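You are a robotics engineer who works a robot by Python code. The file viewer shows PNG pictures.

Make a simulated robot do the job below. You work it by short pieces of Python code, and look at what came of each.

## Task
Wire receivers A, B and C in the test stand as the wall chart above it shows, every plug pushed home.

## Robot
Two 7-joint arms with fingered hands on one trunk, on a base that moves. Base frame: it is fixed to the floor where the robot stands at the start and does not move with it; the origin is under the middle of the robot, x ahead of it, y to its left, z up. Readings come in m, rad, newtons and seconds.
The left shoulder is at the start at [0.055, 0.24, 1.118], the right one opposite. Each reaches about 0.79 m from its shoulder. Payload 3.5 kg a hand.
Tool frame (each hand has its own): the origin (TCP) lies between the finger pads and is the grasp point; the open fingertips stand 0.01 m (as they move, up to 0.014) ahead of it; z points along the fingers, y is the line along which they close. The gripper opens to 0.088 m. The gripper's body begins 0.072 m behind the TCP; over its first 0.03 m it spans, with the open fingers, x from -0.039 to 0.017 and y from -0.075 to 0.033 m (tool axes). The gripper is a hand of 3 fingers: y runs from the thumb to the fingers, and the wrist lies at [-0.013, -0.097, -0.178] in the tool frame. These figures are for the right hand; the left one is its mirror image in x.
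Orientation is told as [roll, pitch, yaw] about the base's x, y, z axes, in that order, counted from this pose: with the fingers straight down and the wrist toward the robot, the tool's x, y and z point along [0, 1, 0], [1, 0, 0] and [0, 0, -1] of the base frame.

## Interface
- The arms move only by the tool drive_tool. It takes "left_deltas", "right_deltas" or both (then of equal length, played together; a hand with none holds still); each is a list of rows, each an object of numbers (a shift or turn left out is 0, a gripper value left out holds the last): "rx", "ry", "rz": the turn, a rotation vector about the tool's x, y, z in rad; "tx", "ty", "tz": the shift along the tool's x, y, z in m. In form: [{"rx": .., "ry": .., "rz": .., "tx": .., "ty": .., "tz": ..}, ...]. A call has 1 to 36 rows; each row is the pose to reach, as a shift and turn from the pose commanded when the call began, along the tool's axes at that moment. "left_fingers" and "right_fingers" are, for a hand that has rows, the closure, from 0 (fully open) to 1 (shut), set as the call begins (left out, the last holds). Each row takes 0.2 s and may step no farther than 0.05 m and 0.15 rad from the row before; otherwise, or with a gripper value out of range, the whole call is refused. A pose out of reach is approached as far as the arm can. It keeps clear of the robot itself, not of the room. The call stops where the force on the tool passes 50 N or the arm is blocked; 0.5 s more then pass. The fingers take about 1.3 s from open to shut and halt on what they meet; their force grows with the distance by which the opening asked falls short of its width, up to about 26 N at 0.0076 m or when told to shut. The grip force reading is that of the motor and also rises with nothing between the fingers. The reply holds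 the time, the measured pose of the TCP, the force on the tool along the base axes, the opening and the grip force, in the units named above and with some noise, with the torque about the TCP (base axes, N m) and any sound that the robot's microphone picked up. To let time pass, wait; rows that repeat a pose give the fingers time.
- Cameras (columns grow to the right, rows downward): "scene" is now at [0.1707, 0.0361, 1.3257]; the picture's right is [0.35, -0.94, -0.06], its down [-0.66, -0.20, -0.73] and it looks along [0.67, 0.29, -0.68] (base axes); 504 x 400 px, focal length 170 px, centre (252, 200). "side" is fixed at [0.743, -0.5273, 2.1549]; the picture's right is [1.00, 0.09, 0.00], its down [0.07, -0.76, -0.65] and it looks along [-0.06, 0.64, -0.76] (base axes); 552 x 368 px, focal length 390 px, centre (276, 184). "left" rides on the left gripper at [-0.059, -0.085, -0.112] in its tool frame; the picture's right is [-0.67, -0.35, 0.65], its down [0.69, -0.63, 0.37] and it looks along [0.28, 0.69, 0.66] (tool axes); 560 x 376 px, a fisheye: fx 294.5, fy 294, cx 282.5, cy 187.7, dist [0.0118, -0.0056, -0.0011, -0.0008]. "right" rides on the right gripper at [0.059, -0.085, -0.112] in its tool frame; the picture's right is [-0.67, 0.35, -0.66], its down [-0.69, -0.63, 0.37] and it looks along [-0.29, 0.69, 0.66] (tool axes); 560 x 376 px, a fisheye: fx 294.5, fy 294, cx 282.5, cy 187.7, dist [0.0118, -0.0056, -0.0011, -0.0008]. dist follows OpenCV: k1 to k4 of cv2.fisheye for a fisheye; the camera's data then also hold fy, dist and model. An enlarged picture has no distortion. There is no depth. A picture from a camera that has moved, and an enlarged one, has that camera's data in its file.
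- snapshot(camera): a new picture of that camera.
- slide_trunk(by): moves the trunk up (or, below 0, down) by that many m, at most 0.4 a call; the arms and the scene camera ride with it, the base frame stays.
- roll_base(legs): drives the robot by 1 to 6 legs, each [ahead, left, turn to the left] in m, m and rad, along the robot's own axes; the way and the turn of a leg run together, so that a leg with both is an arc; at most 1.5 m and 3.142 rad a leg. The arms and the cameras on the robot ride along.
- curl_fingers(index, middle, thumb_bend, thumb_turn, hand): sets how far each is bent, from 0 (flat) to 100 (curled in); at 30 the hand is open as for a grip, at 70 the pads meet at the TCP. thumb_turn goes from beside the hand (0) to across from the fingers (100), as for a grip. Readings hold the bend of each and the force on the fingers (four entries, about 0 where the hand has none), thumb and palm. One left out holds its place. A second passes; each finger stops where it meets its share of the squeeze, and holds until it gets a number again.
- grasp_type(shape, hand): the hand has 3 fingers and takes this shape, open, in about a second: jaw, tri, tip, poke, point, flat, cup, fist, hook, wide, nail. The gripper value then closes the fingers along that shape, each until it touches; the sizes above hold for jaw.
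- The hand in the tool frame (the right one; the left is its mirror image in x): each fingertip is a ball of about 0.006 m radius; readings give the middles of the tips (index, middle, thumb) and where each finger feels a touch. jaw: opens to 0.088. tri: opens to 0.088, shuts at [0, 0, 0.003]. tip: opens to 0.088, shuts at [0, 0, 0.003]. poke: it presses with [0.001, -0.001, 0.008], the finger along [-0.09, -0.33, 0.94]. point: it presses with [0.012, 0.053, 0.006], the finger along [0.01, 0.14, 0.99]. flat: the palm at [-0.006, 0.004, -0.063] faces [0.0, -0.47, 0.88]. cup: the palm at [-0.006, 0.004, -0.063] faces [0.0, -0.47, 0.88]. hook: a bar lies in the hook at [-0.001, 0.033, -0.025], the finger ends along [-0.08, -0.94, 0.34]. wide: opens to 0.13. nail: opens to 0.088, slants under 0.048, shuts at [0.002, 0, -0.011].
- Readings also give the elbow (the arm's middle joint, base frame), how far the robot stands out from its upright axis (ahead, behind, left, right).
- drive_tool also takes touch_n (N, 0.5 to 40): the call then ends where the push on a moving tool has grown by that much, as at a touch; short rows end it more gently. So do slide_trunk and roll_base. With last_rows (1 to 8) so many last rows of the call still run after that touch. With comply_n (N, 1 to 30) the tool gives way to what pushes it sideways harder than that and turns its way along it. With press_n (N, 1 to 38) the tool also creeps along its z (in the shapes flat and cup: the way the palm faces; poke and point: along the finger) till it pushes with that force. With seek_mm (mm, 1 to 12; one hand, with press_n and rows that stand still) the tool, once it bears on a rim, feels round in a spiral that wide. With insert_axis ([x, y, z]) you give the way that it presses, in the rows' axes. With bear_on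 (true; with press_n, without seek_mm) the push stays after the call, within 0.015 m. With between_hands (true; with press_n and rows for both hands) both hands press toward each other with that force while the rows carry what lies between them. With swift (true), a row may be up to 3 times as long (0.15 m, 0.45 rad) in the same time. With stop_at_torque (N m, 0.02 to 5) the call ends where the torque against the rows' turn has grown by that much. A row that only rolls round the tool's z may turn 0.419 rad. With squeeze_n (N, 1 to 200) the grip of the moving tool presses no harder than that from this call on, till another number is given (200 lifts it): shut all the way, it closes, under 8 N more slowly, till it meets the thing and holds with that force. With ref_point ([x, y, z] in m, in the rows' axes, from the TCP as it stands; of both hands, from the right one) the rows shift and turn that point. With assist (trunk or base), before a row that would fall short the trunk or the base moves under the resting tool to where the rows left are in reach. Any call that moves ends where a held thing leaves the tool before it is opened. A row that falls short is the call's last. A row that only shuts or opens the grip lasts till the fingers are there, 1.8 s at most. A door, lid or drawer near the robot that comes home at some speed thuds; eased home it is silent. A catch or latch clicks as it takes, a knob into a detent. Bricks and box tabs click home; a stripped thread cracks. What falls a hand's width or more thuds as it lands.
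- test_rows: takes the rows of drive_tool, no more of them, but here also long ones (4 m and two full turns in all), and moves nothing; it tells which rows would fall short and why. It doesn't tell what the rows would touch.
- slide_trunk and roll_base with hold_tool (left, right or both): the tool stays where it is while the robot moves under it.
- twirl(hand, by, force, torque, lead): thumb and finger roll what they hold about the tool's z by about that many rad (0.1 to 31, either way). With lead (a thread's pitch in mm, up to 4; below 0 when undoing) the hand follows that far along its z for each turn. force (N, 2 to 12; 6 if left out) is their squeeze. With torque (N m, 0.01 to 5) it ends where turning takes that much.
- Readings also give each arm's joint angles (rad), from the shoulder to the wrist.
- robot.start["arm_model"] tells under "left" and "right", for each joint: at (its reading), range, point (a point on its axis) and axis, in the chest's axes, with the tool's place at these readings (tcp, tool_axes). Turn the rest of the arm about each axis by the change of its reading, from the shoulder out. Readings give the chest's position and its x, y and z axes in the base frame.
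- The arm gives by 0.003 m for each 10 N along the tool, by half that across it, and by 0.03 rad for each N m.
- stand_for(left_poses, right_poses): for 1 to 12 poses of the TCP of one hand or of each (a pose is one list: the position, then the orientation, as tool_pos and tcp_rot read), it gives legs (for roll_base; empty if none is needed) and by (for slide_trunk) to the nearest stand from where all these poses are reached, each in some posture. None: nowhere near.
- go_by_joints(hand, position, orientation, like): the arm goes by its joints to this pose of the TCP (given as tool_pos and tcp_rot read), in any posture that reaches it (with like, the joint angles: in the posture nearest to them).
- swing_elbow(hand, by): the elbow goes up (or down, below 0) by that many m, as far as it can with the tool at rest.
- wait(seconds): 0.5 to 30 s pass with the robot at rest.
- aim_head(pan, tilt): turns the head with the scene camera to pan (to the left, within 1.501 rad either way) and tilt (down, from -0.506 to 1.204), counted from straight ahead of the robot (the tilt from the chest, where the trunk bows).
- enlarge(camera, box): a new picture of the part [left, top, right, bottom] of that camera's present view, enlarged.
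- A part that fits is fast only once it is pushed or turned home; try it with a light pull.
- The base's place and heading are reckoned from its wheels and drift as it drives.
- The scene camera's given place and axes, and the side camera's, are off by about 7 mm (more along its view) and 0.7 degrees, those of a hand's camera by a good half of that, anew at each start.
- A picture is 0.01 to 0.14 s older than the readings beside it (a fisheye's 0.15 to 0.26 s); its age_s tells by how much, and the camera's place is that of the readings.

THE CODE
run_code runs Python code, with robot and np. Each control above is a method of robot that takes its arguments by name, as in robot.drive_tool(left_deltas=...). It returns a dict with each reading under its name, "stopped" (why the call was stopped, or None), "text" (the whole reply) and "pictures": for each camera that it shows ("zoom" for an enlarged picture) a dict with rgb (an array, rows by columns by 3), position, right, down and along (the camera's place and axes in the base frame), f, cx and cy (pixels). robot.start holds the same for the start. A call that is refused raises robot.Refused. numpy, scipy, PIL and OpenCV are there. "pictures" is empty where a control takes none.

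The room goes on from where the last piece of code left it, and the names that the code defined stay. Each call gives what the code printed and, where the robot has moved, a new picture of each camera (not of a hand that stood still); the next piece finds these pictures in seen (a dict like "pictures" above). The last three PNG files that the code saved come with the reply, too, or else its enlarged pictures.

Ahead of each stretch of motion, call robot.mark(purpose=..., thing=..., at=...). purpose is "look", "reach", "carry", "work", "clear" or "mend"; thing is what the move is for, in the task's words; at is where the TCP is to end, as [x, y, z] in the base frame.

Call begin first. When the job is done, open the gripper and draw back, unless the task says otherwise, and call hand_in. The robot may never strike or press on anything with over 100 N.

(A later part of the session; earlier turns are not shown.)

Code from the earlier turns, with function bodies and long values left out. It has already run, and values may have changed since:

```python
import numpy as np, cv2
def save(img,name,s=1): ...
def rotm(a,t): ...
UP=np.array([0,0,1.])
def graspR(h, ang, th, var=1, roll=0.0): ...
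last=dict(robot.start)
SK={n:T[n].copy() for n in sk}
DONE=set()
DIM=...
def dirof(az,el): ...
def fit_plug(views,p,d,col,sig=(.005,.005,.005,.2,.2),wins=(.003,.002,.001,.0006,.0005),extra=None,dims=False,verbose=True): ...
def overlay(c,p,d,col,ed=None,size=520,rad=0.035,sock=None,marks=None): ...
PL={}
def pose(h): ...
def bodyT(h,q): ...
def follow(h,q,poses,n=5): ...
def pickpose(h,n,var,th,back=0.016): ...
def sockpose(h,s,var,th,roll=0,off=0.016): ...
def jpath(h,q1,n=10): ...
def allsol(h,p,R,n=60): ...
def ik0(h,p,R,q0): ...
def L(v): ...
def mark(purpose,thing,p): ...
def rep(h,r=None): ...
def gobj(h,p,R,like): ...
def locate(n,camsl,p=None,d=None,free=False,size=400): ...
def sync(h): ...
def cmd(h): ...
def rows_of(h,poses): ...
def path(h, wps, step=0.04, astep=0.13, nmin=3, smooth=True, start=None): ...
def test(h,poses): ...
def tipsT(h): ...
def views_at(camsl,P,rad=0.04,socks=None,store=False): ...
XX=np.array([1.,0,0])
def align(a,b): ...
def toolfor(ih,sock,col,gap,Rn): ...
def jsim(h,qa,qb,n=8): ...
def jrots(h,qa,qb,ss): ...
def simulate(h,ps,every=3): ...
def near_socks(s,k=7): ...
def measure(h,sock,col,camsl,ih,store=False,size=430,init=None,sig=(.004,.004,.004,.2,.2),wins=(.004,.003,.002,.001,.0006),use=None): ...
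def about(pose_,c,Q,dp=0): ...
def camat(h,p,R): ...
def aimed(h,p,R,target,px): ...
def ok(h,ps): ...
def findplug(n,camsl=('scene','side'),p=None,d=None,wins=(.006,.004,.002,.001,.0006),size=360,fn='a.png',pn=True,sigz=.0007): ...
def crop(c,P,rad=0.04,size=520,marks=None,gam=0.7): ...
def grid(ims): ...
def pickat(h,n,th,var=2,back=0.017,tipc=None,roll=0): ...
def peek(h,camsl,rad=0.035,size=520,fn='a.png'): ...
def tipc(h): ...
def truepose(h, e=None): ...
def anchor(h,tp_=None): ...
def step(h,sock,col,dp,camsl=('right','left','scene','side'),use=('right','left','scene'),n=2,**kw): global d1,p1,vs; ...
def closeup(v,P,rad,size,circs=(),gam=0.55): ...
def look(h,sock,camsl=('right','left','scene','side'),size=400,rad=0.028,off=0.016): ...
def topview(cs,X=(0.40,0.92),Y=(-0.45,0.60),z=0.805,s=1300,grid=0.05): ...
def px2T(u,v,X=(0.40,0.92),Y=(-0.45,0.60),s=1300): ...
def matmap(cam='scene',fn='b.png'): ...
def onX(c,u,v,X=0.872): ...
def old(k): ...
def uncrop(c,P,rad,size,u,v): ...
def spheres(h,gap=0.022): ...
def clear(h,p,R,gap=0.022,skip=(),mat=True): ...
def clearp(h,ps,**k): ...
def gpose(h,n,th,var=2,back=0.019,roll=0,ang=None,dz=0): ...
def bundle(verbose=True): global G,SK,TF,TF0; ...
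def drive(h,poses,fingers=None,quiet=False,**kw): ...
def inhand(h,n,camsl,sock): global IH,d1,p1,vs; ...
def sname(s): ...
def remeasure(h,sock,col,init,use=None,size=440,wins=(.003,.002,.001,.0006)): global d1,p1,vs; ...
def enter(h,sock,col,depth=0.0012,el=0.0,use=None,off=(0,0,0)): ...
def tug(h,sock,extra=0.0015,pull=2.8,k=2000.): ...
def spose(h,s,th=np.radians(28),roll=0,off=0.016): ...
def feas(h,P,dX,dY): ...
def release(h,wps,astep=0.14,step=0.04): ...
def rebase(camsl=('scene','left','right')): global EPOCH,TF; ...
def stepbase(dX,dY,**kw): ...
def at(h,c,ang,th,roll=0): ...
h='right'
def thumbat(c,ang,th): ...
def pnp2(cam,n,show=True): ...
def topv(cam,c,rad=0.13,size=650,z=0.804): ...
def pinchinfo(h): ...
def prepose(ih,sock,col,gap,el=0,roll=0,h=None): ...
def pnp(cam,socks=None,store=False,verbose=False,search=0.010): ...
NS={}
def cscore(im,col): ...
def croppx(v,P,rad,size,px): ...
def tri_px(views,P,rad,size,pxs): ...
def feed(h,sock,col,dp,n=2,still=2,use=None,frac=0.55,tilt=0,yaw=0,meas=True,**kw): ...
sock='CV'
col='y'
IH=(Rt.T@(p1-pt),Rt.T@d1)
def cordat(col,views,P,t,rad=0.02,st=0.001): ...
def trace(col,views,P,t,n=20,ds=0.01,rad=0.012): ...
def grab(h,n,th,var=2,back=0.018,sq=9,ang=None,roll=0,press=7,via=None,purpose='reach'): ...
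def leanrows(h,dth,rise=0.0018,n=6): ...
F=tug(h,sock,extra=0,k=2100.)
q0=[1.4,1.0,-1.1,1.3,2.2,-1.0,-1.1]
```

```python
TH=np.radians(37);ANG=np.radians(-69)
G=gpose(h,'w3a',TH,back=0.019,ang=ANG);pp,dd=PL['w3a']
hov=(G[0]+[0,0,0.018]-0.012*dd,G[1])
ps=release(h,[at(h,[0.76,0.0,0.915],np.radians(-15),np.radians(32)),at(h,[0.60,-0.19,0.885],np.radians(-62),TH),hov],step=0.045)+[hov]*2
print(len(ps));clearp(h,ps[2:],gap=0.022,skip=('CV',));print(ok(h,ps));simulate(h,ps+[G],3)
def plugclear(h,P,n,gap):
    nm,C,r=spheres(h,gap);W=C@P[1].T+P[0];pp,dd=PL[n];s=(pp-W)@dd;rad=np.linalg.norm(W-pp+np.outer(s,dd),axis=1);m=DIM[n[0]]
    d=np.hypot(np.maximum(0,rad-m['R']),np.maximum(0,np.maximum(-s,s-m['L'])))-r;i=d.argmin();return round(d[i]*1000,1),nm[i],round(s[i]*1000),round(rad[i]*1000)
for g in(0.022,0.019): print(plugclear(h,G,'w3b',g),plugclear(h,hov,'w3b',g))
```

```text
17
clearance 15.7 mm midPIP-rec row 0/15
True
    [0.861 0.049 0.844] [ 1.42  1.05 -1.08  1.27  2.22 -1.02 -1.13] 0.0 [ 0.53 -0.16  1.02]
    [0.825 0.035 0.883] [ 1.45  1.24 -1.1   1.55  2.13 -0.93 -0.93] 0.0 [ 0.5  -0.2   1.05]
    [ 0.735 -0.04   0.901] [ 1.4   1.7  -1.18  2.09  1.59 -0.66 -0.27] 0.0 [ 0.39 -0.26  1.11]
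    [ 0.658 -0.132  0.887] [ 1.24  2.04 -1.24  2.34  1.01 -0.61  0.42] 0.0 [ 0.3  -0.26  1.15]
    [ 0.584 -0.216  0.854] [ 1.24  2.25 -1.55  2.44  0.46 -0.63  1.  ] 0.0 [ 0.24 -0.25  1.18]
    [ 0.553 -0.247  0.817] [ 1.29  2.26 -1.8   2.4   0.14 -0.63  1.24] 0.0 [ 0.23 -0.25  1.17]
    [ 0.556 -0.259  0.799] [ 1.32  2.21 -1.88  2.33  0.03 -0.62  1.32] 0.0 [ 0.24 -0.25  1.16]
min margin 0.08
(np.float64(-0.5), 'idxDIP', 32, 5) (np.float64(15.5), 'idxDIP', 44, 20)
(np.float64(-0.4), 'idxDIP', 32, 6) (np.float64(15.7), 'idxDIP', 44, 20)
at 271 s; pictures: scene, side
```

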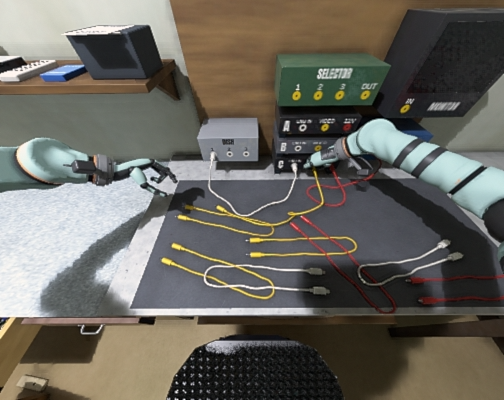

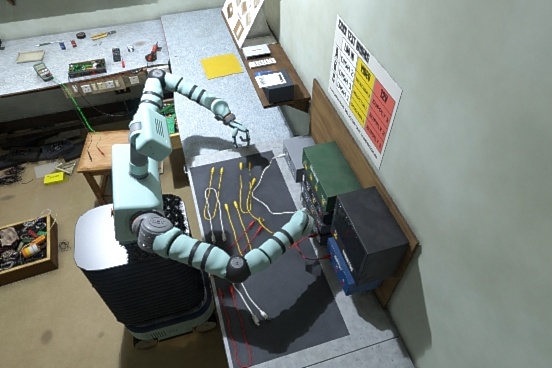

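```python
mark('clear','yellow lead plug in '+sname('CV'),ps[3][0])
r=drive(h,ps[:4],fingers=0.75,squeeze_n=200)
mark('reach','white lead plug',G[0])
r=drive(h,ps[4:])
findplug('w3a',('right','scene','side'));findplug('w3b',('right','scene','side'),fn=None)
e=pnp2('right','w3a',show=False);tpz=truepose(h,e);print(tpz[0],cmd(h)[0],pose(h)[0],NS)
def seat(socks,camsl=('scene','side','left'),size=300,fn='c.png'):
    rows=[]
    for s in socks:
        cl={'L':'w','V':'y','P':'r'}[s[1]] if s[0] in 'ABC' else {'D':'w','P':'r','S':'y','M':'y'}[s[0]]
        vv=views_at(camsl,SK[s]-XX*0.013,rad=0.04)
        pf,df,ed=fit_plug(vv,SK[s],XX,cl,sig=(.004,.0003,.0003,.02,.02),wins=(.002,.001,.0006),verbose=False);print(s,'shoulder-face mm',np.round((pf-SK[s])*1000,1),[len(e[0]) for e in ed])
        rows.append(np.hstack([overlay(v,pf,df,cl,e,size=size,rad=0.032,sock=s) for v,e in zip(vv,ed)]+[np.zeros((size,size,3),np.uint8)]*(len(camsl)-len(vv))))
    save(np.vstack(rows),fn)
seat(['CL','CV','D1'])
```

```text
t 273.5 right p [0.8228 0.0354 0.8808] F [-0.4  0.6 -0.2] w 0.0225 g 0.0 ff [0.1, 0.0, 0.0, 0.0, 0.1, 0.1] q [ 1.43  1.25 -1.09  1.56  2.12 -0.93 -0.92] stop: None
t 276.5 right p [ 0.5489 -0.2462  0.8141] F [-0.4 -0.2 -0.6] w 0.0225 g 0.1 ff [0.1, 0.0, 0.0, 0.0, 0.1, 0.0] q [ 1.31  2.26 -1.82  2.4   0.13 -0.62  1.23] stop: None
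fit p [ 0.5581 -0.2696  0.8088] az -74.2 el -0.3 n [29, 25, 50] sd mm [0.14 0.15 0.18] deg [0.4 0.5] 
fit p [ 0.595  -0.2663  0.8083] az -66.4 el -0.1 n [44, 31, 47] sd mm [0.17 0.18 0.11] deg [0.4 0.4] 
fit p [ 0.5605 -0.2721  0.8076] az -74.2 el -0.0 n [30] sd mm [1.52 0.95 0.9 ] deg [1.5 1.1] 
fit p [ 0.5611 -0.2719  0.807 ] az -74.8 el -0.9 n [34] sd mm [1.41 0.88 0.8 ] deg [1.5 1.1] 
fit p [ 0.5611 -0.2719  0.8071] az -74.6 el -0.7 n [32] sd mm [1.4  0.89 0.82] deg [1.5 1.1] 
['AP', 'P2', 'SO', 'MI'] [ 0.2  1.2 -0.5 -2.2  0.6  0.3] res [ 0.  -0.  -0.1 -0.1  0.1  0.1 -0.  -0.1 -0.1  0.   0.1  0.   0.1 -0.1
  0. ]
[ 0.5492 -0.2467  0.8155] [ 0.5529 -0.2469  0.8169] [ 0.5489 -0.2462  0.8141] {'right': 4, 'left': 7, 'scene': 15, 'side': 4}
CL shoulder-face mm [ 0.7  0.4 -0.2] [41, 35, 53]
CV shoulder-face mm [2.2 0.2 0.3] [38, 56, 50]
D1 shoulder-face mm [-0.1 -0.2 -0.2] [48, 28, 58]
at 276 s; pictures: scene, right, side, a.png, c.png
```

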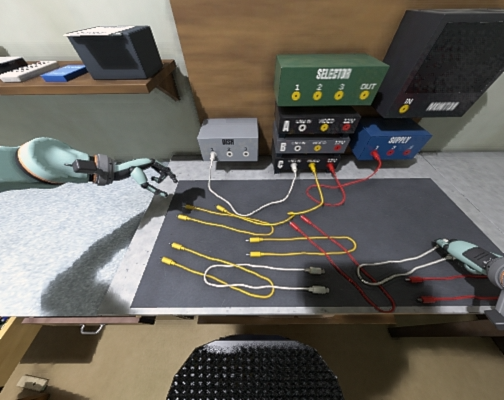

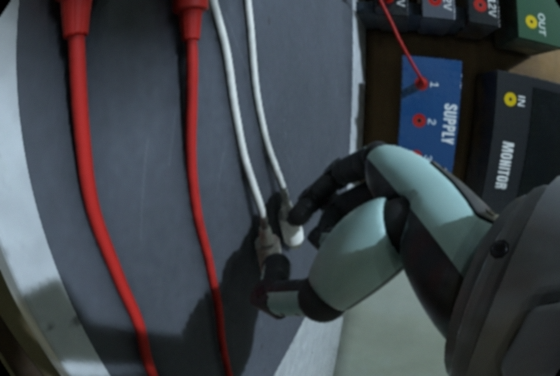

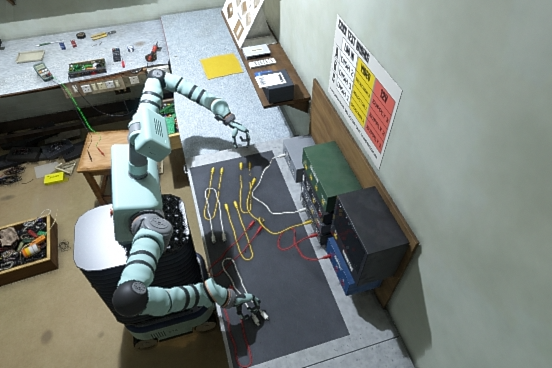

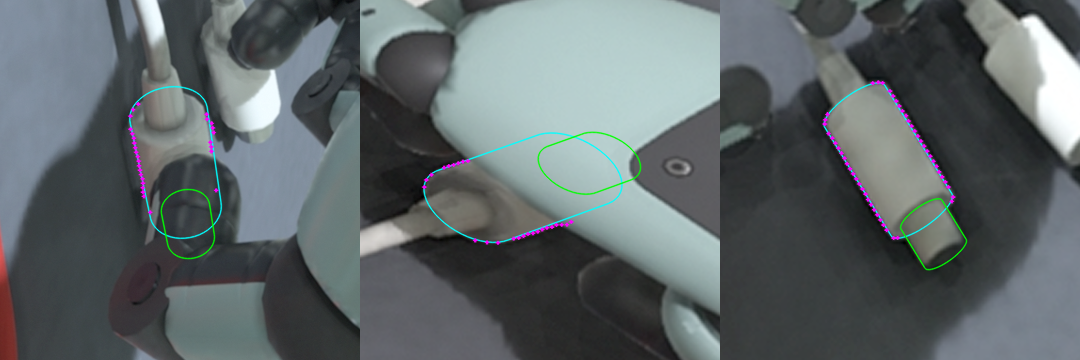

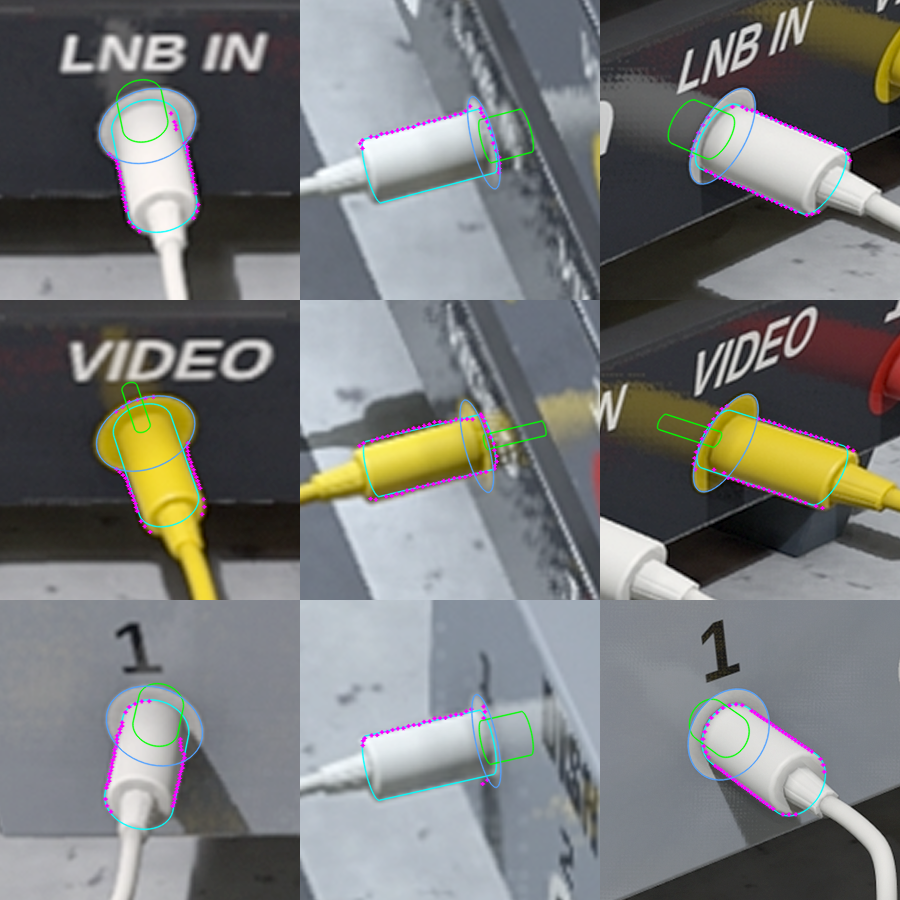

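```python
anchor(h,tpz);pp,dd=PL['w3a']
G=gpose(h,'w3a',TH,back=0.0185,ang=ANG)
sep=grab(h,'w3a',TH,back=0.0185,ang=ANG,sq=6,press=3,via=[(G[0]+[0,0,0.005]-0.004*dd,G[1])])
sock='BL';col='w'
inhand(h,'w3a',('right','scene','side'),sock);pinchinfo(h)
```

```text
t 279.6 right p [ 0.5578 -0.2542  0.803 ] F [0.3 0.3 2.2] w 0.0218 g 0.1 ff [1.8, 0.0, 0.0, 0.1, 0.1, 0.0] q [ 1.33  2.21 -1.87  2.35  0.06 -0.63  1.3 ] stop: None
t 282.0 right p [ 0.5569 -0.2545  0.8015] F [ 0.5 -1.   1.3] w 0.0093 g 6.2 ff [5.5, 0.1, 0.1, 0.0, 5.4, 0.0] q [ 1.33  2.21 -1.87  2.35  0.07 -0.63  1.3 ] stop: None
[[ 0.0035  0.009  -0.0113]
 [ 0.002  -0.0133 -0.012 ]] [[0.0004, 0.005, -0.0076], None, [0.0001, -0.0095, -0.0086]]
tip separation 22.4
fit p [ 0.5593 -0.2698  0.808 ] az -71.2 el -1.0 n [32, 11, 47] sd mm [0.18 0.21 0.17] deg [0.6 0.7] 
tip-socket mm [-309.8 -391.9 -113.5] shoulder [-312.7 -383.4 -113.3] in hand [-0.016  -0.0031  0.0039] [-0.7875 -0.0353  0.6153]
IH (array([-0.015 , -0.0023,  0.0046]), array([-0.7877, -0.0369,  0.6149]))
pinch 23.9 mm behind shoulder; axis-pinch [1.1 0.7 1.5] theta 37.9 yaw -2.1
at 282 s; pictures: scene, right, side, a.png
```

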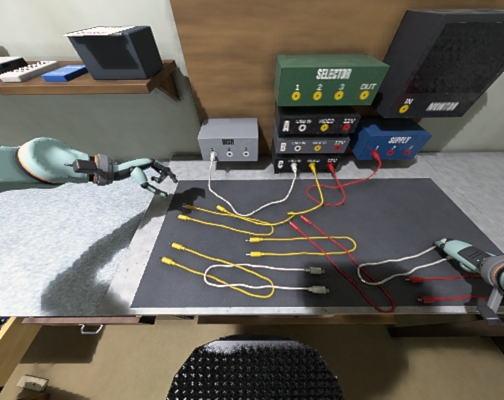

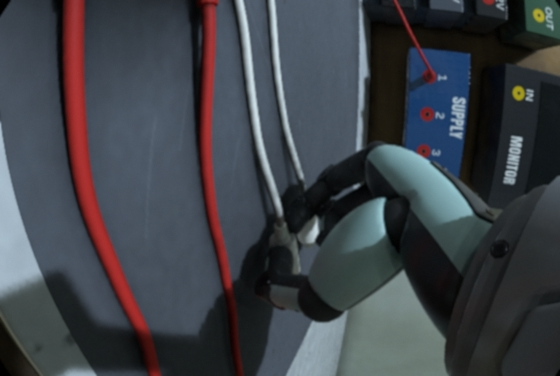

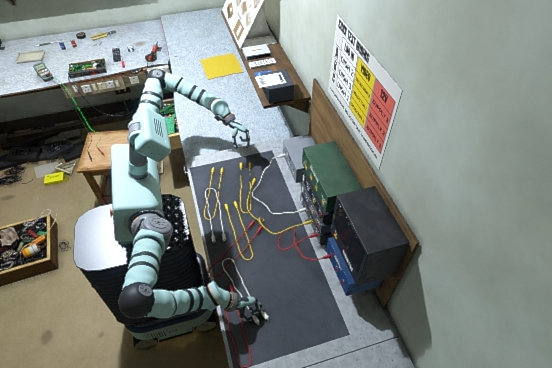

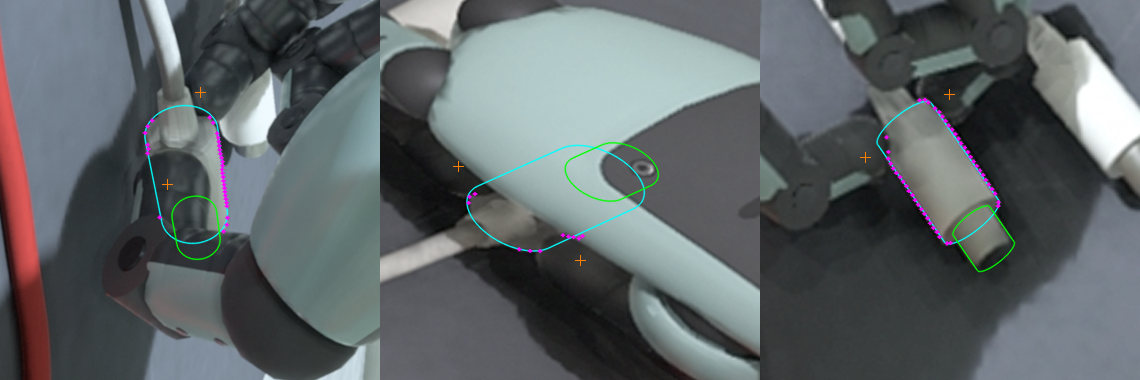

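```python
anchor(h);p,R=cmd(h);c=p+R@tipc(h);dd=dirof(np.radians(-71),0);nr=np.array([dd[1],-dd[0],0])
P1=about((p,R),c,rotm(UP,np.radians(13)),0.007*nr-0.008*dd+UP*0.002)
ps=[(p+[0,0,0.0025],R)];ps+=path(h,[P1],start=ps[-1],step=0.008,astep=0.1);assert ok(h,ps)
mark('mend','white lead plug (grip it anew)',P1[0])
r=drive(h,ps);print(last[h+'_fingertips'])
r=drive(h,[P1]*3,fingers=0.78,squeeze_n=200)
findplug('w3a',('right','scene','side'),p=c+0.007*nr-0.008*dd+0.024*dirof(np.radians(-62),0),d=dirof(np.radians(-62),0));findplug('w3b',('right','scene','side'),fn=None)
save(np.hstack([topv(k,[0.55,-0.25],rad=0.07,size=500) for k in('scene','side')]),'b.png')
```

```text
t 283.3 right p [ 0.5494 -0.2493  0.8028] F [ 0.4  0.2 -0.1] w 0.0094 g 6.3 ff [5.2, 0.0, 0.1, 0.1, 4.5, 0.0] q [ 1.41  2.28 -1.99  2.3  -0.33 -0.34  1.31] stop: None
[[0.0035, 0.009, -0.0113], [-0.0065, -0.002, -0.049], [0.002, -0.0133, -0.012]]
t 284.9 right p [ 0.549  -0.249   0.8019] F [ 0.7  0.  -0.6] w 0.0194 g 0.1 ff [0.1, 0.0, 0.2, 0.1, 0.0, 0.1] q [ 1.41  2.28 -1.99  2.31 -0.32 -0.34  1.31] stop: None
fit p [ 0.5521 -0.2664  0.8086] az -68.3 el 0.2 n [29, 6, 50] sd mm [0.14 0.16 0.13] deg [0.5 0.4] 
fit p [ 0.5955 -0.2663  0.8085] az -68.9 el 0.0 n [27, 55, 48] sd mm [0.11 0.15 0.11] deg [0.4 0.5]
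at 285 s; pictures: scene, right, side, a.png, b.png
```

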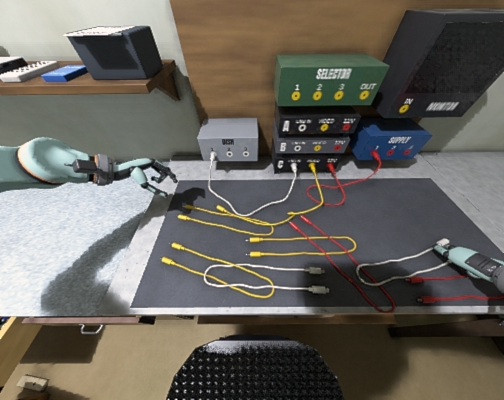

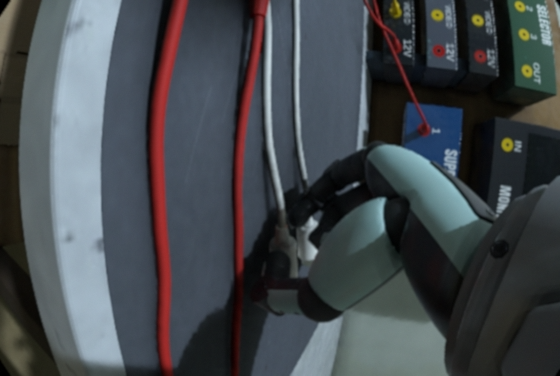

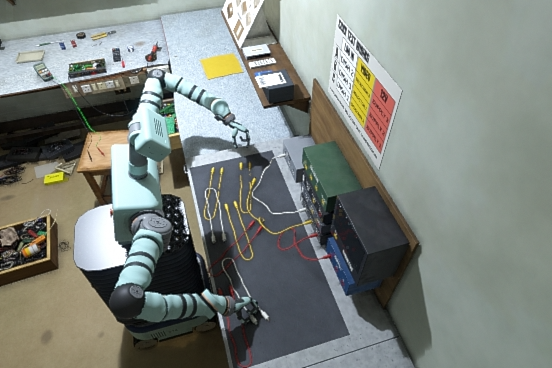

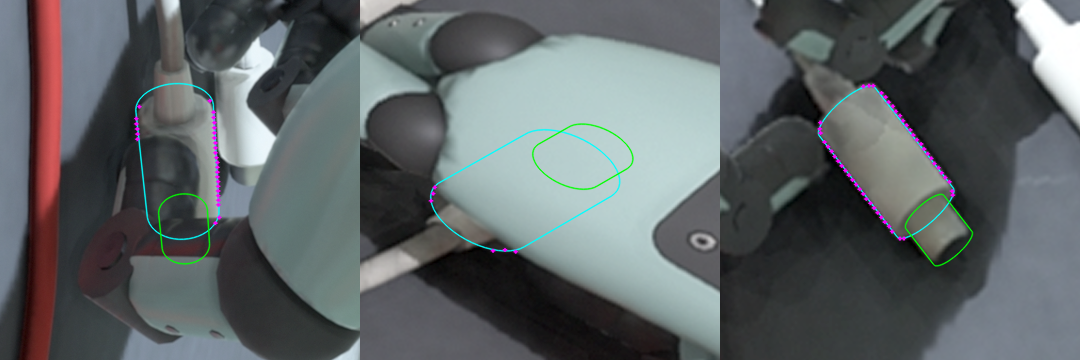

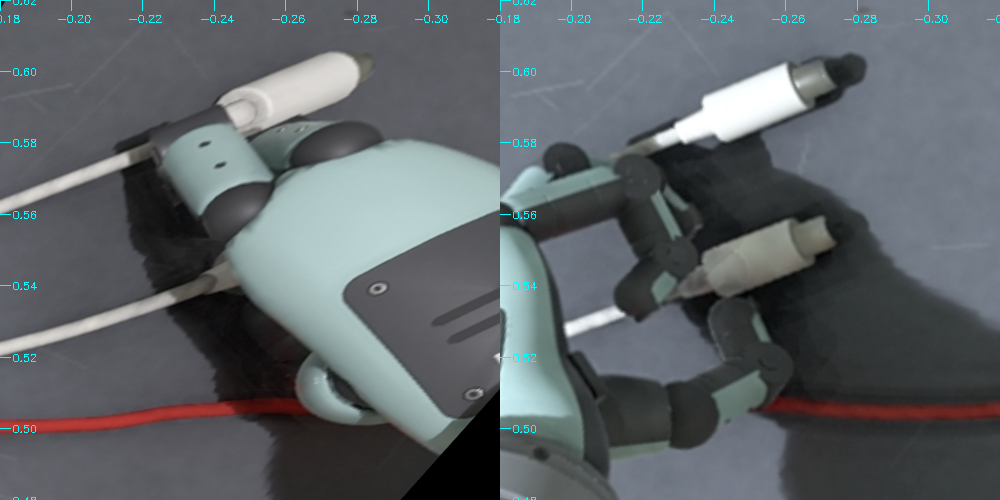

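```python
import inspect
peek(h,['right','scene','side'],rad=0.045)
rep(h);print(PL['w3a'],tipsT(h))
```

```text
t 284.9 right p [ 0.549  -0.249   0.8019] F [ 0.7  0.  -0.6] w 0.0194 g 0.1 ff [0.1, 0.0, 0.2, 0.1, 0.0, 0.1] q [ 1.41  2.28 -1.99  2.31 -0.32 -0.34  1.31] stop: None
(array([ 0.5521, -0.2664,  0.8086]), array([ 0.3702, -0.9289,  0.0041])) [[ 0.5579 -0.2339  0.8085]
 [ 0.5361 -0.2359  0.8379]
 [ 0.5297 -0.2516  0.8103]]
at 285 s; pictures: a.png
```

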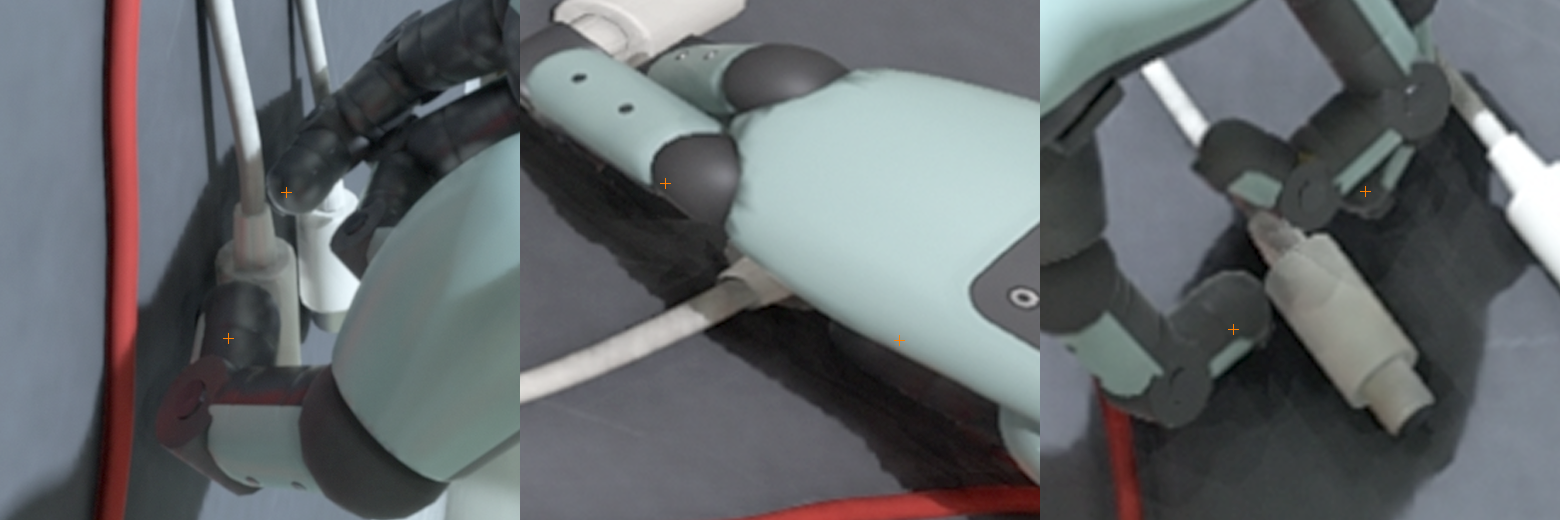

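```python
tp_=truepose(h);print(tp_[0],pose(h)[0],cmd(h)[0])
for a in (-56,-58,-62,-66):
    P=gpose(h,'w3a',TH,2,0.0185,0,np.radians(a))
    nm,C,r=spheres(h,0.0194);W=C@P[1].T+P[0]
    print(a,P[0],plugclear(h,P,'w3b',0.0194),plugclear(h,P,'w3a',0.0194),'thDIP',W[nm.index('thDIP')],r[nm.index('thDIP')],'idxDIP',W[nm.index('idxDIP')])
W=C@tp_[1].T+tp_[0];print('now',W[nm.index('thDIP')],W[nm.index('idxDIP')])
save(topv('side',[0.54,-0.25],0.07),'b.png')
```

```text
[ 0.5487 -0.2496  0.8034] [ 0.549  -0.249   0.8019] [ 0.5488 -0.2488  0.8043]
-56 [ 0.55   -0.2554  0.7989] (np.float64(13.6), 'idxDIP', 44, 16) (np.float64(3.9), 'midDIP', 21, 18) thDIP [ 0.5193 -0.2665  0.8079] 0.0085 idxDIP [ 0.5647 -0.2312  0.8113]
-58 [ 0.5498 -0.2556  0.7989] (np.float64(12.7), 'idxDIP', 43, 16) (np.float64(3.9), 'midDIP', 20, 18) thDIP [ 0.5187 -0.2656  0.8079] 0.0085 idxDIP [ 0.5653 -0.2319  0.8113]
-62 [ 0.5493 -0.2559  0.7989] (np.float64(10.9), 'idxDIP', 41, 15) (np.float64(3.9), 'midDIP', 20, 18) thDIP [ 0.5176 -0.2637  0.8079] 0.0085 idxDIP [ 0.5665 -0.2334  0.8113]
-66 [ 0.5489 -0.2561  0.7989] (np.float64(9.1), 'idxDIP', 39, 15) (np.float64(3.9), 'midDIP', 20, 18) thDIP [ 0.5166 -0.2617  0.8079] 0.0085 idxDIP [ 0.5675 -0.2349  0.8113]
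now [ 0.5179 -0.2605  0.8124] [ 0.5635 -0.2254  0.8158]
at 285 s; pictures: b.png
```

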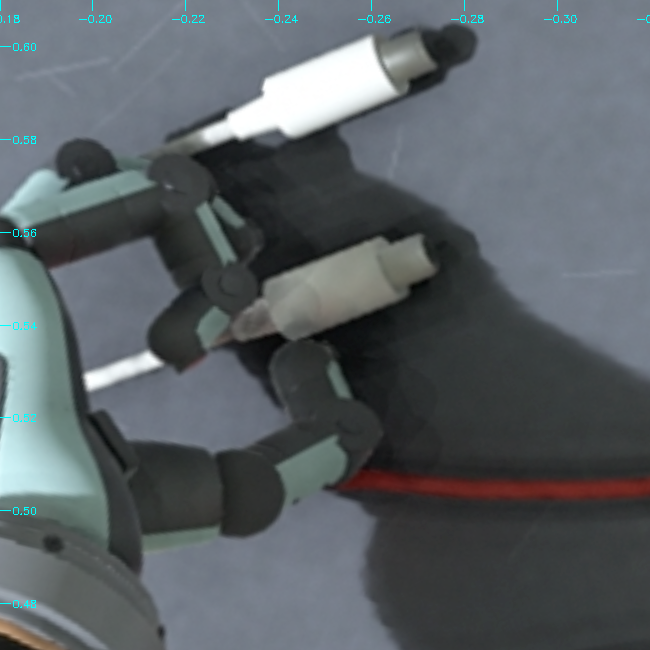

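```python
anchor(h,tp_)
ang=np.radians(-60)
pg,Rg=gpose(h,'w3a',TH,2,0.0185,0,ang)
sep=grab(h,'w3a',TH,back=0.0185,ang=ang,sq=6,press=3,via=[(pg+[0,0,0.004],Rg)])
inhand(h,'w3a',[h,'side','scene'],None);pinchinfo(h)
```

```text
t 286.3 right p [ 0.5501 -0.2554  0.7992] F [0.1 0.5 0.9] w 0.0197 g 0.0 ff [1.1, 0.0, 0.1, 0.0, 0.4, 0.0] q [ 1.38  2.26 -1.97  2.3  -0.25 -0.4   1.32] stop: stopped in row 3 (right hand): the force on the tool changed by as much as was asked; the commanded pose now lies on the row's line, as far along as the tool got
t 288.0 right p [ 0.5499 -0.2552  0.7991] F [ 0.  -0.2  3.4] w 0.0109 g 6.1 ff [4.9, 0.0, 0.1, 0.0, 4.0, 0.1] q [ 1.38  2.26 -1.97  2.3  -0.26 -0.4   1.32] stop: None
[[ 0.0024  0.0103 -0.0107]
 [ 0.0025 -0.013  -0.0114]] [[0.0042, 0.0068, -0.0082], None, [0.0037, -0.0095, -0.0095]]
tip separation 23.3
fit p [ 0.5525 -0.2661  0.808 ] az -62.8 el -0.8 n [39, 42, 10] sd mm [0.16 0.19 0.16] deg [0.5 0.5] 
Traceback (most recent call last):
  File "code182", line 5, in <module>
    inhand(h,'w3a',[h,'side','scene'],None);pinchinfo(h)
    ~~~~~~^^^^^^^^^^^^^^^^^^^^^^^^^^^^^^^^^
  File "code79", line 28, in inhand
    p1,d1,vs=measure(h,sock,n[0],list(camsl),None,init=PL[n],size=380,wins=(.004,.003,.002,.001,.0006));pt,Rt=truepose(h);IH=(Rt.T@(p1-pt),Rt.T@d1);print('IH',IH)
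             ~~~~~~~^^^^^^^^^^^^^^^^^^^^^^^^^^^^^^^^^^^^^^^^^^^^^^^^^^^^^^^^^^^^^^^^^^^^^^^^^^^^^^^^^^^
  File "code39", line 11, in measure
    tip=p1+d1*DIM[col]['Lp'];print('tip-socket mm',np.round((tip-SK[sock])*1000,1),'shoulder',np.round((p1-SK[sock])*1000,1),'in hand',Rt.T@(p1-pt),Rt.T@d1)
                                                                 ~~^^^^^^
KeyError: None
at 288 s; pictures: scene, right, side, a.png
```

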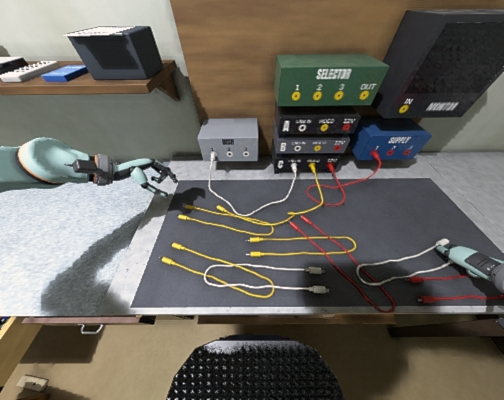

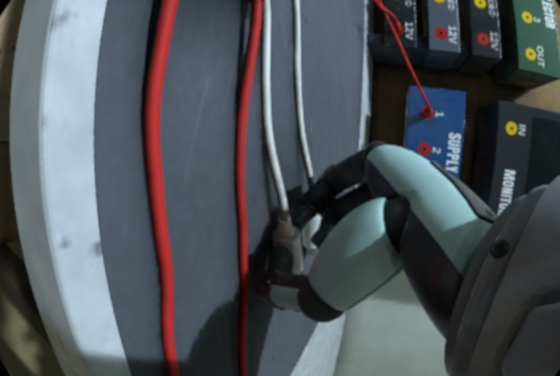

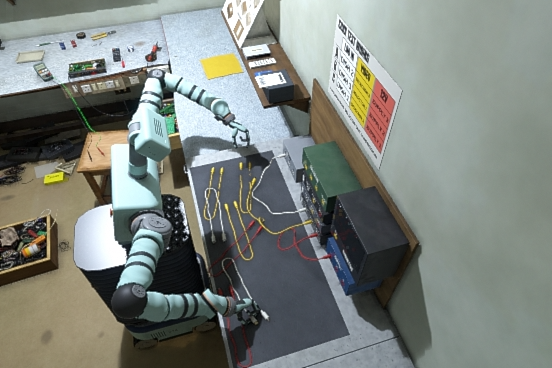

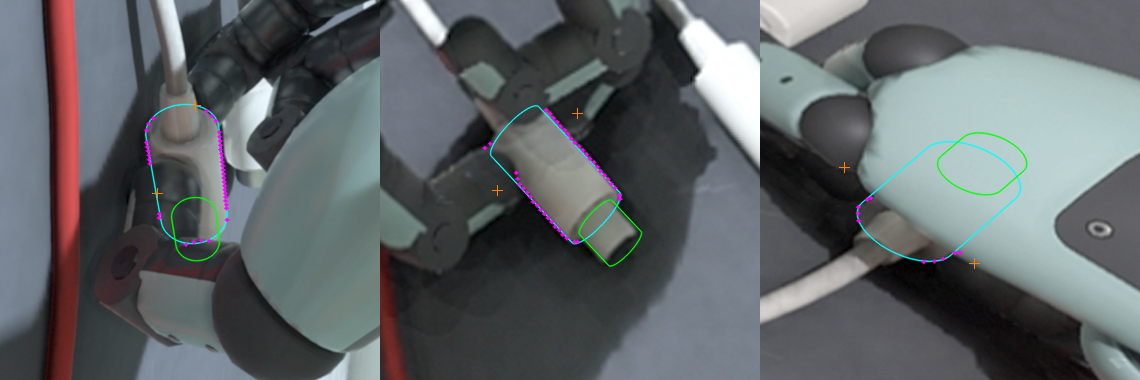

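```python
PL['w3a']=(np.array([0.5525,-0.2661,0.808]),dirof(np.radians(-62.8),0))
inhand(h,'w3a',[h,'side'],sock);pinchinfo(h)
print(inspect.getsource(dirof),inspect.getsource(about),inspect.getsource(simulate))
m=matmap('scene')
```

```text
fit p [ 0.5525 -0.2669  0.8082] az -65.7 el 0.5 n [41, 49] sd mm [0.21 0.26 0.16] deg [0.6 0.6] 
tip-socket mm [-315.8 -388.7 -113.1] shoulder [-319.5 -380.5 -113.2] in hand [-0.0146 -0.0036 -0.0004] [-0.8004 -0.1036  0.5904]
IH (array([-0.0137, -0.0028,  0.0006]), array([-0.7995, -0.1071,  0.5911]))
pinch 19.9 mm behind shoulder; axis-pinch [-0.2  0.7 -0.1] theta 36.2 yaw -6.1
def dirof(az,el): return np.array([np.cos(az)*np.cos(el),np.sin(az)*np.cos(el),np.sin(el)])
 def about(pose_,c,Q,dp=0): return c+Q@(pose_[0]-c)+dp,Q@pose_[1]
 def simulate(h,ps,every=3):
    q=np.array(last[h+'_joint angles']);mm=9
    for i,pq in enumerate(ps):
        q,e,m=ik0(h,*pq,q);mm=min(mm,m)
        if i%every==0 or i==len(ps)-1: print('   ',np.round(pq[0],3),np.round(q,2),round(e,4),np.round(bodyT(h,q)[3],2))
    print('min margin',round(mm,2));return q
at 288 s; pictures: a.png, b.png
```

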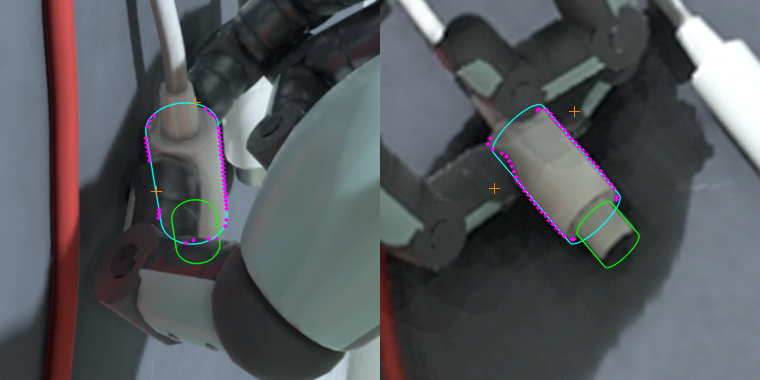

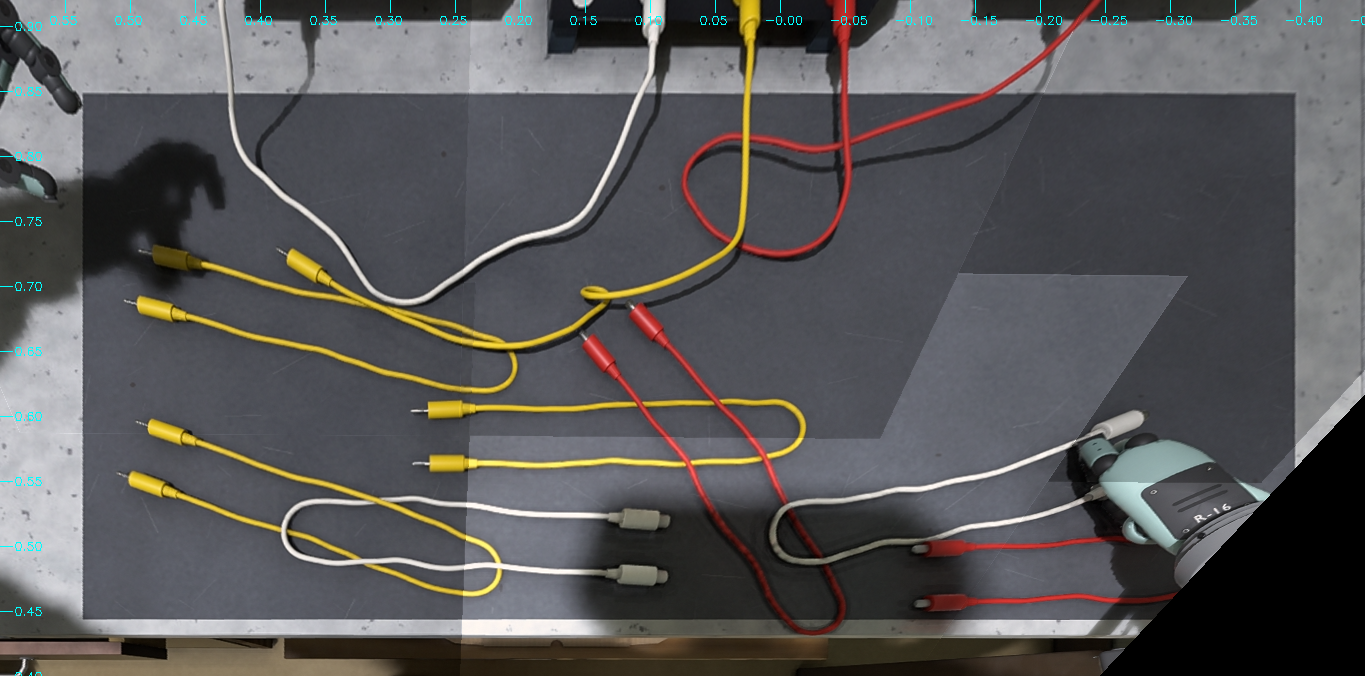

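```python
pre=prepose(IH,sock,col,0.005)
mark('carry','white lead plug to receiver B LNB IN',pre[0])
p,R=cmd(h)
r=drive(h,[(p+[0,0,0.002],R),(p+[0,0,0.005],R),(p+[0,0,0.008],R)],fingers=1.0,squeeze_n=9)
print(last[h+'_fingertips'],last[h+'_touch'])
pt,Rt=pose(h);PL['w3a']=(pt+Rt@IH[0],Rt@IH[1]);inhand(h,'w3a',[h,'side'],sock);pinchinfo(h)
```

```text
t 289.1 right p [ 0.5501 -0.2552  0.806 ] F [ 0.1 -0.2  0.1] w 0.0101 g 4.4 ff [3.4, 0.0, 0.0, 0.1, 3.4, 0.0] q [ 1.36  2.28 -1.92  2.31 -0.22 -0.38  1.29] stop: None
[[0.0024, 0.0103, -0.0107], [-0.0067, -0.0018, -0.0468], [0.0029, -0.0132, -0.012]] [[0.0026, 0.0055, -0.0109], None, [0.0021, -0.0078, -0.0113]]
fit p [ 0.5531 -0.2668  0.8139] az -67.5 el 2.5 n [22, 48] sd mm [0.23 0.21 0.2 ] deg [0.8 0.8] 
tip-socket mm [-315.5 -388.7 -107. ] shoulder [-318.9 -380.4 -107.4] in hand [-0.014  -0.0033  0.0005] [-0.8182 -0.1346  0.559 ]
IH (array([-0.0131, -0.0021,  0.0005]), array([-0.8175, -0.1378,  0.5592]))
pinch 19.6 mm behind shoulder; axis-pinch [0.3 2.  0.9] theta 34.0 yaw -7.9
at 289 s; pictures: scene, right, side, a.png
```

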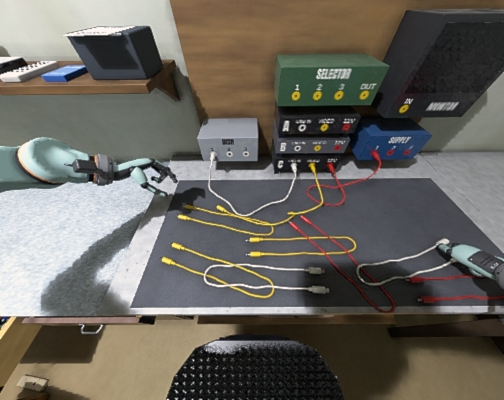

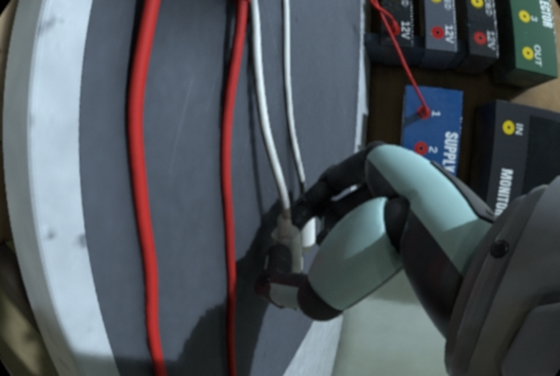

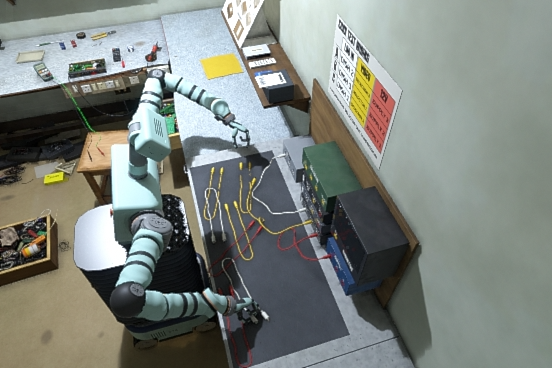

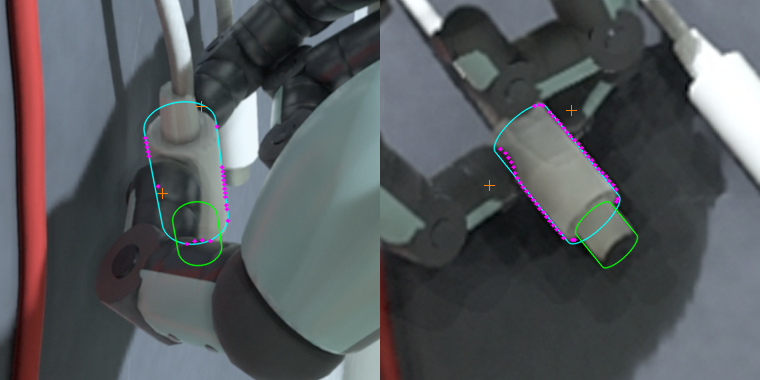

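```python
p,R=cmd(h)
r=drive(h,[(p+[0,0,0.002],R),(p+[0,0,0.005],R),(p+[0,0,0.009],R)],fingers=1.0,squeeze_n=12)
print(last[h+'_fingertips'],last[h+'_touch'])
pt,Rt=pose(h);PL['w3a']=(pt+Rt@IH[0],Rt@IH[1]);inhand(h,'w3a',[h,'side'],sock);pinchinfo(h)
```

```text
t 290.0 right p [ 0.5506 -0.2548  0.813 ] F [-0.4 -0.2 -0.3] w 0.0094 g 5.3 ff [4.3, 0.0, 0.0, 0.0, 4.4, 0.0] q [ 1.32  2.3  -1.88  2.32 -0.18 -0.37  1.26] stop: None
[[0.003, 0.0094, -0.01], [-0.0067, -0.0012, -0.0481], [0.0022, -0.0133, -0.0123]] [[0.0026, 0.0061, -0.011], None, [0.0004, -0.0075, -0.0103]]
fit p [ 0.5531 -0.2659  0.8196] az -66.0 el 3.7 n [23, 46] sd mm [0.21 0.2  0.2 ] deg [0.7 0.8] 
tip-socket mm [-315.2 -387.7 -101.1] shoulder [-318.9 -379.5 -101.7] in hand [-0.0127 -0.0034  0.0012] [-0.8324 -0.1079  0.5436]
IH (array([-0.0131, -0.0015,  0.    ]), array([-0.8323, -0.1107,  0.5432]))
pinch 19.1 mm behind shoulder; axis-pinch [0.2 2.5 0.8] theta 32.9 yaw -6.4
at 290 s; pictures: scene, right, side, a.png
```

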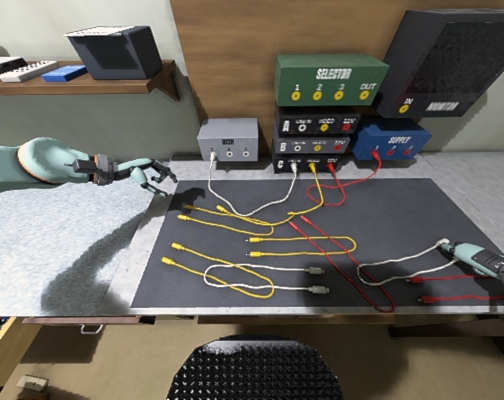

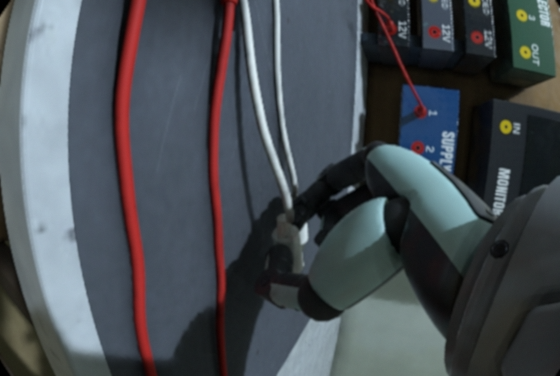

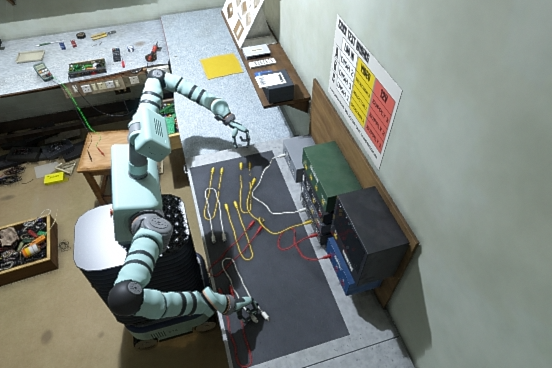

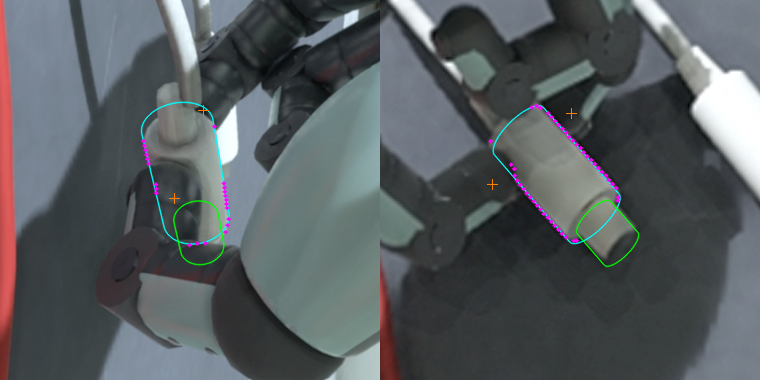

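```python
p,R=cmd(h)
IH0=IH
# expected in-hand pose after the cord has pivoted the plug nose-up by about 8 deg
def pivot(ih,deg):
    c=np.array(last[h+'_fingertips'])[[0,2]].mean(0);ax=np.cross(ih[1],[0,0,-1.]);ax/=np.linalg.norm(ax);Q=rotm(ax,np.radians(deg));return c+Q@(ih[0]-c),Q@ih[1]
IHe=pivot(IH,7);print(IHe,np.degrees(np.arcsin(IHe[1][2])))
pre=prepose(IHe,sock,col,0.012,el=4)
def plugpose(ih,c,az,el,roll=0):
    th=np.arcsin(ih[1][2]);Rn=graspR(h,np.radians(az),th+np.radians(el),2,np.radians(roll));d=dirof(np.radians(az),np.radians(el));R=align(Rn@ih[1],d)@Rn;return np.array(c)-R@ih[0],R
w1=plugpose(IH,[0.575,-0.245,0.85],-58,9)
w2=plugpose(IHe,[0.70,-0.08,0.915],-25,16)
w3=plugpose(IHe,[0.80,0.085,0.93],-4,12)
ps=path(h,[w1,w2,w3,pre],step=0.035);print(len(ps));clearp(h,ps[3:],gap=0.01);print(ok(h,ps));simulate(h,ps)
```

```text
(array([-0.0143, -0.0017, -0.0019]), array([-0.8917, -0.1186,  0.4368])) 25.900702597998485
16
clearance 27.7 mm thDIP-rec row 12/13
True
    [ 0.557 -0.249  0.824] [ 1.29  2.3  -1.81  2.34 -0.16 -0.37  1.21] 0.0 [ 0.22 -0.24  1.17]
    [ 0.611 -0.183  0.862] [ 1.05  2.23 -1.37  2.37  0.05 -0.27  0.93] 0.0 [ 0.25 -0.25  1.19]
    [ 0.669 -0.105  0.893] [ 0.32  2.18 -0.43  2.25  0.51 -0.1   0.48] 0.0 [ 0.31 -0.23  1.2 ]
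    [ 0.724 -0.022  0.909] [-0.34  2.4   0.28  2.03  0.57  0.1   0.44] 0.0 [ 0.39 -0.19  1.22]
    [0.777 0.065 0.918] [-0.63  2.57  0.61  1.73  0.22  0.32  0.73] 0.0404 [ 0.45 -0.15  1.21]
    [0.839 0.114 0.912] [-1.15  2.57  1.35  1.23 -0.78  0.82  1.26] 0.1606 [ 0.48 -0.16  1.14]
min margin 0.0
at 290 s; pictures: scene, side
```

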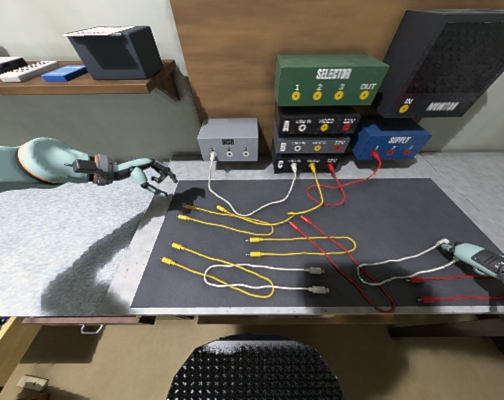

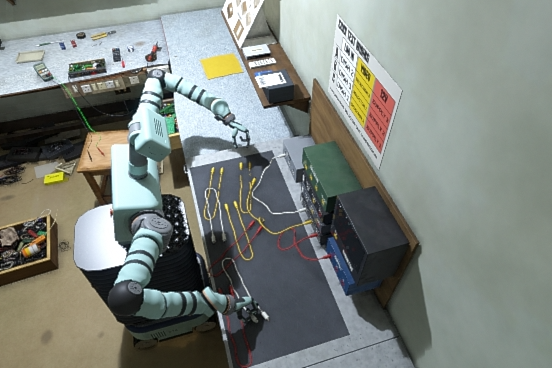

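```python
r=drive(h,ps[:2],fingers=1.0,squeeze_n=14)
print(last[h+'_fingertips'],last[h+'_touch']);t=np.array(last[h+'_fingertips']);print(np.linalg.norm(t[0]-t[2]))
pt,Rt=pose(h);PL['w3a']=(pt+Rt@IH[0],Rt@IH[1]);inhand(h,'w3a',[h,'side'],sock);pinchinfo(h)
```

```text
t 290.8 right p [ 0.5728 -0.2336  0.8408] F [-0.4  0.3 -0.1] w 0.0089 g 6.3 ff [5.7, 0.1, 0.0, 0.1, 5.7, 0.0] q [ 1.26  2.31 -1.73  2.36 -0.16 -0.35  1.14] stop: None
[[0.0019, 0.0098, -0.011], [-0.0067, -0.0024, -0.0491], [0.002, -0.0121, -0.0115]] [[0.0021, 0.0052, -0.0109], None, [0.0014, -0.008, -0.0098]]
0.021905935268780468
fit p [ 0.5762 -0.242   0.8487] az -55.4 el 2.0 n [4, 26] sd mm [0.33 0.25 0.47] deg [1.2 2. ] 
tip-socket mm [-290.7 -363.   -72.3] shoulder [-295.8 -355.6  -72.7] in hand [-0.0117 -0.0026  0.    ] [-0.763  -0.0667  0.643 ]
IH (array([-0.0116, -0.0032,  0.001 ]), array([-0.762 , -0.0702,  0.6437]))
pinch 18.4 mm behind shoulder; axis-pinch [ 0.4 -0.7  0.4] theta 40.1 yaw -4.0
at 291 s; pictures: scene, right, side, a.png
```

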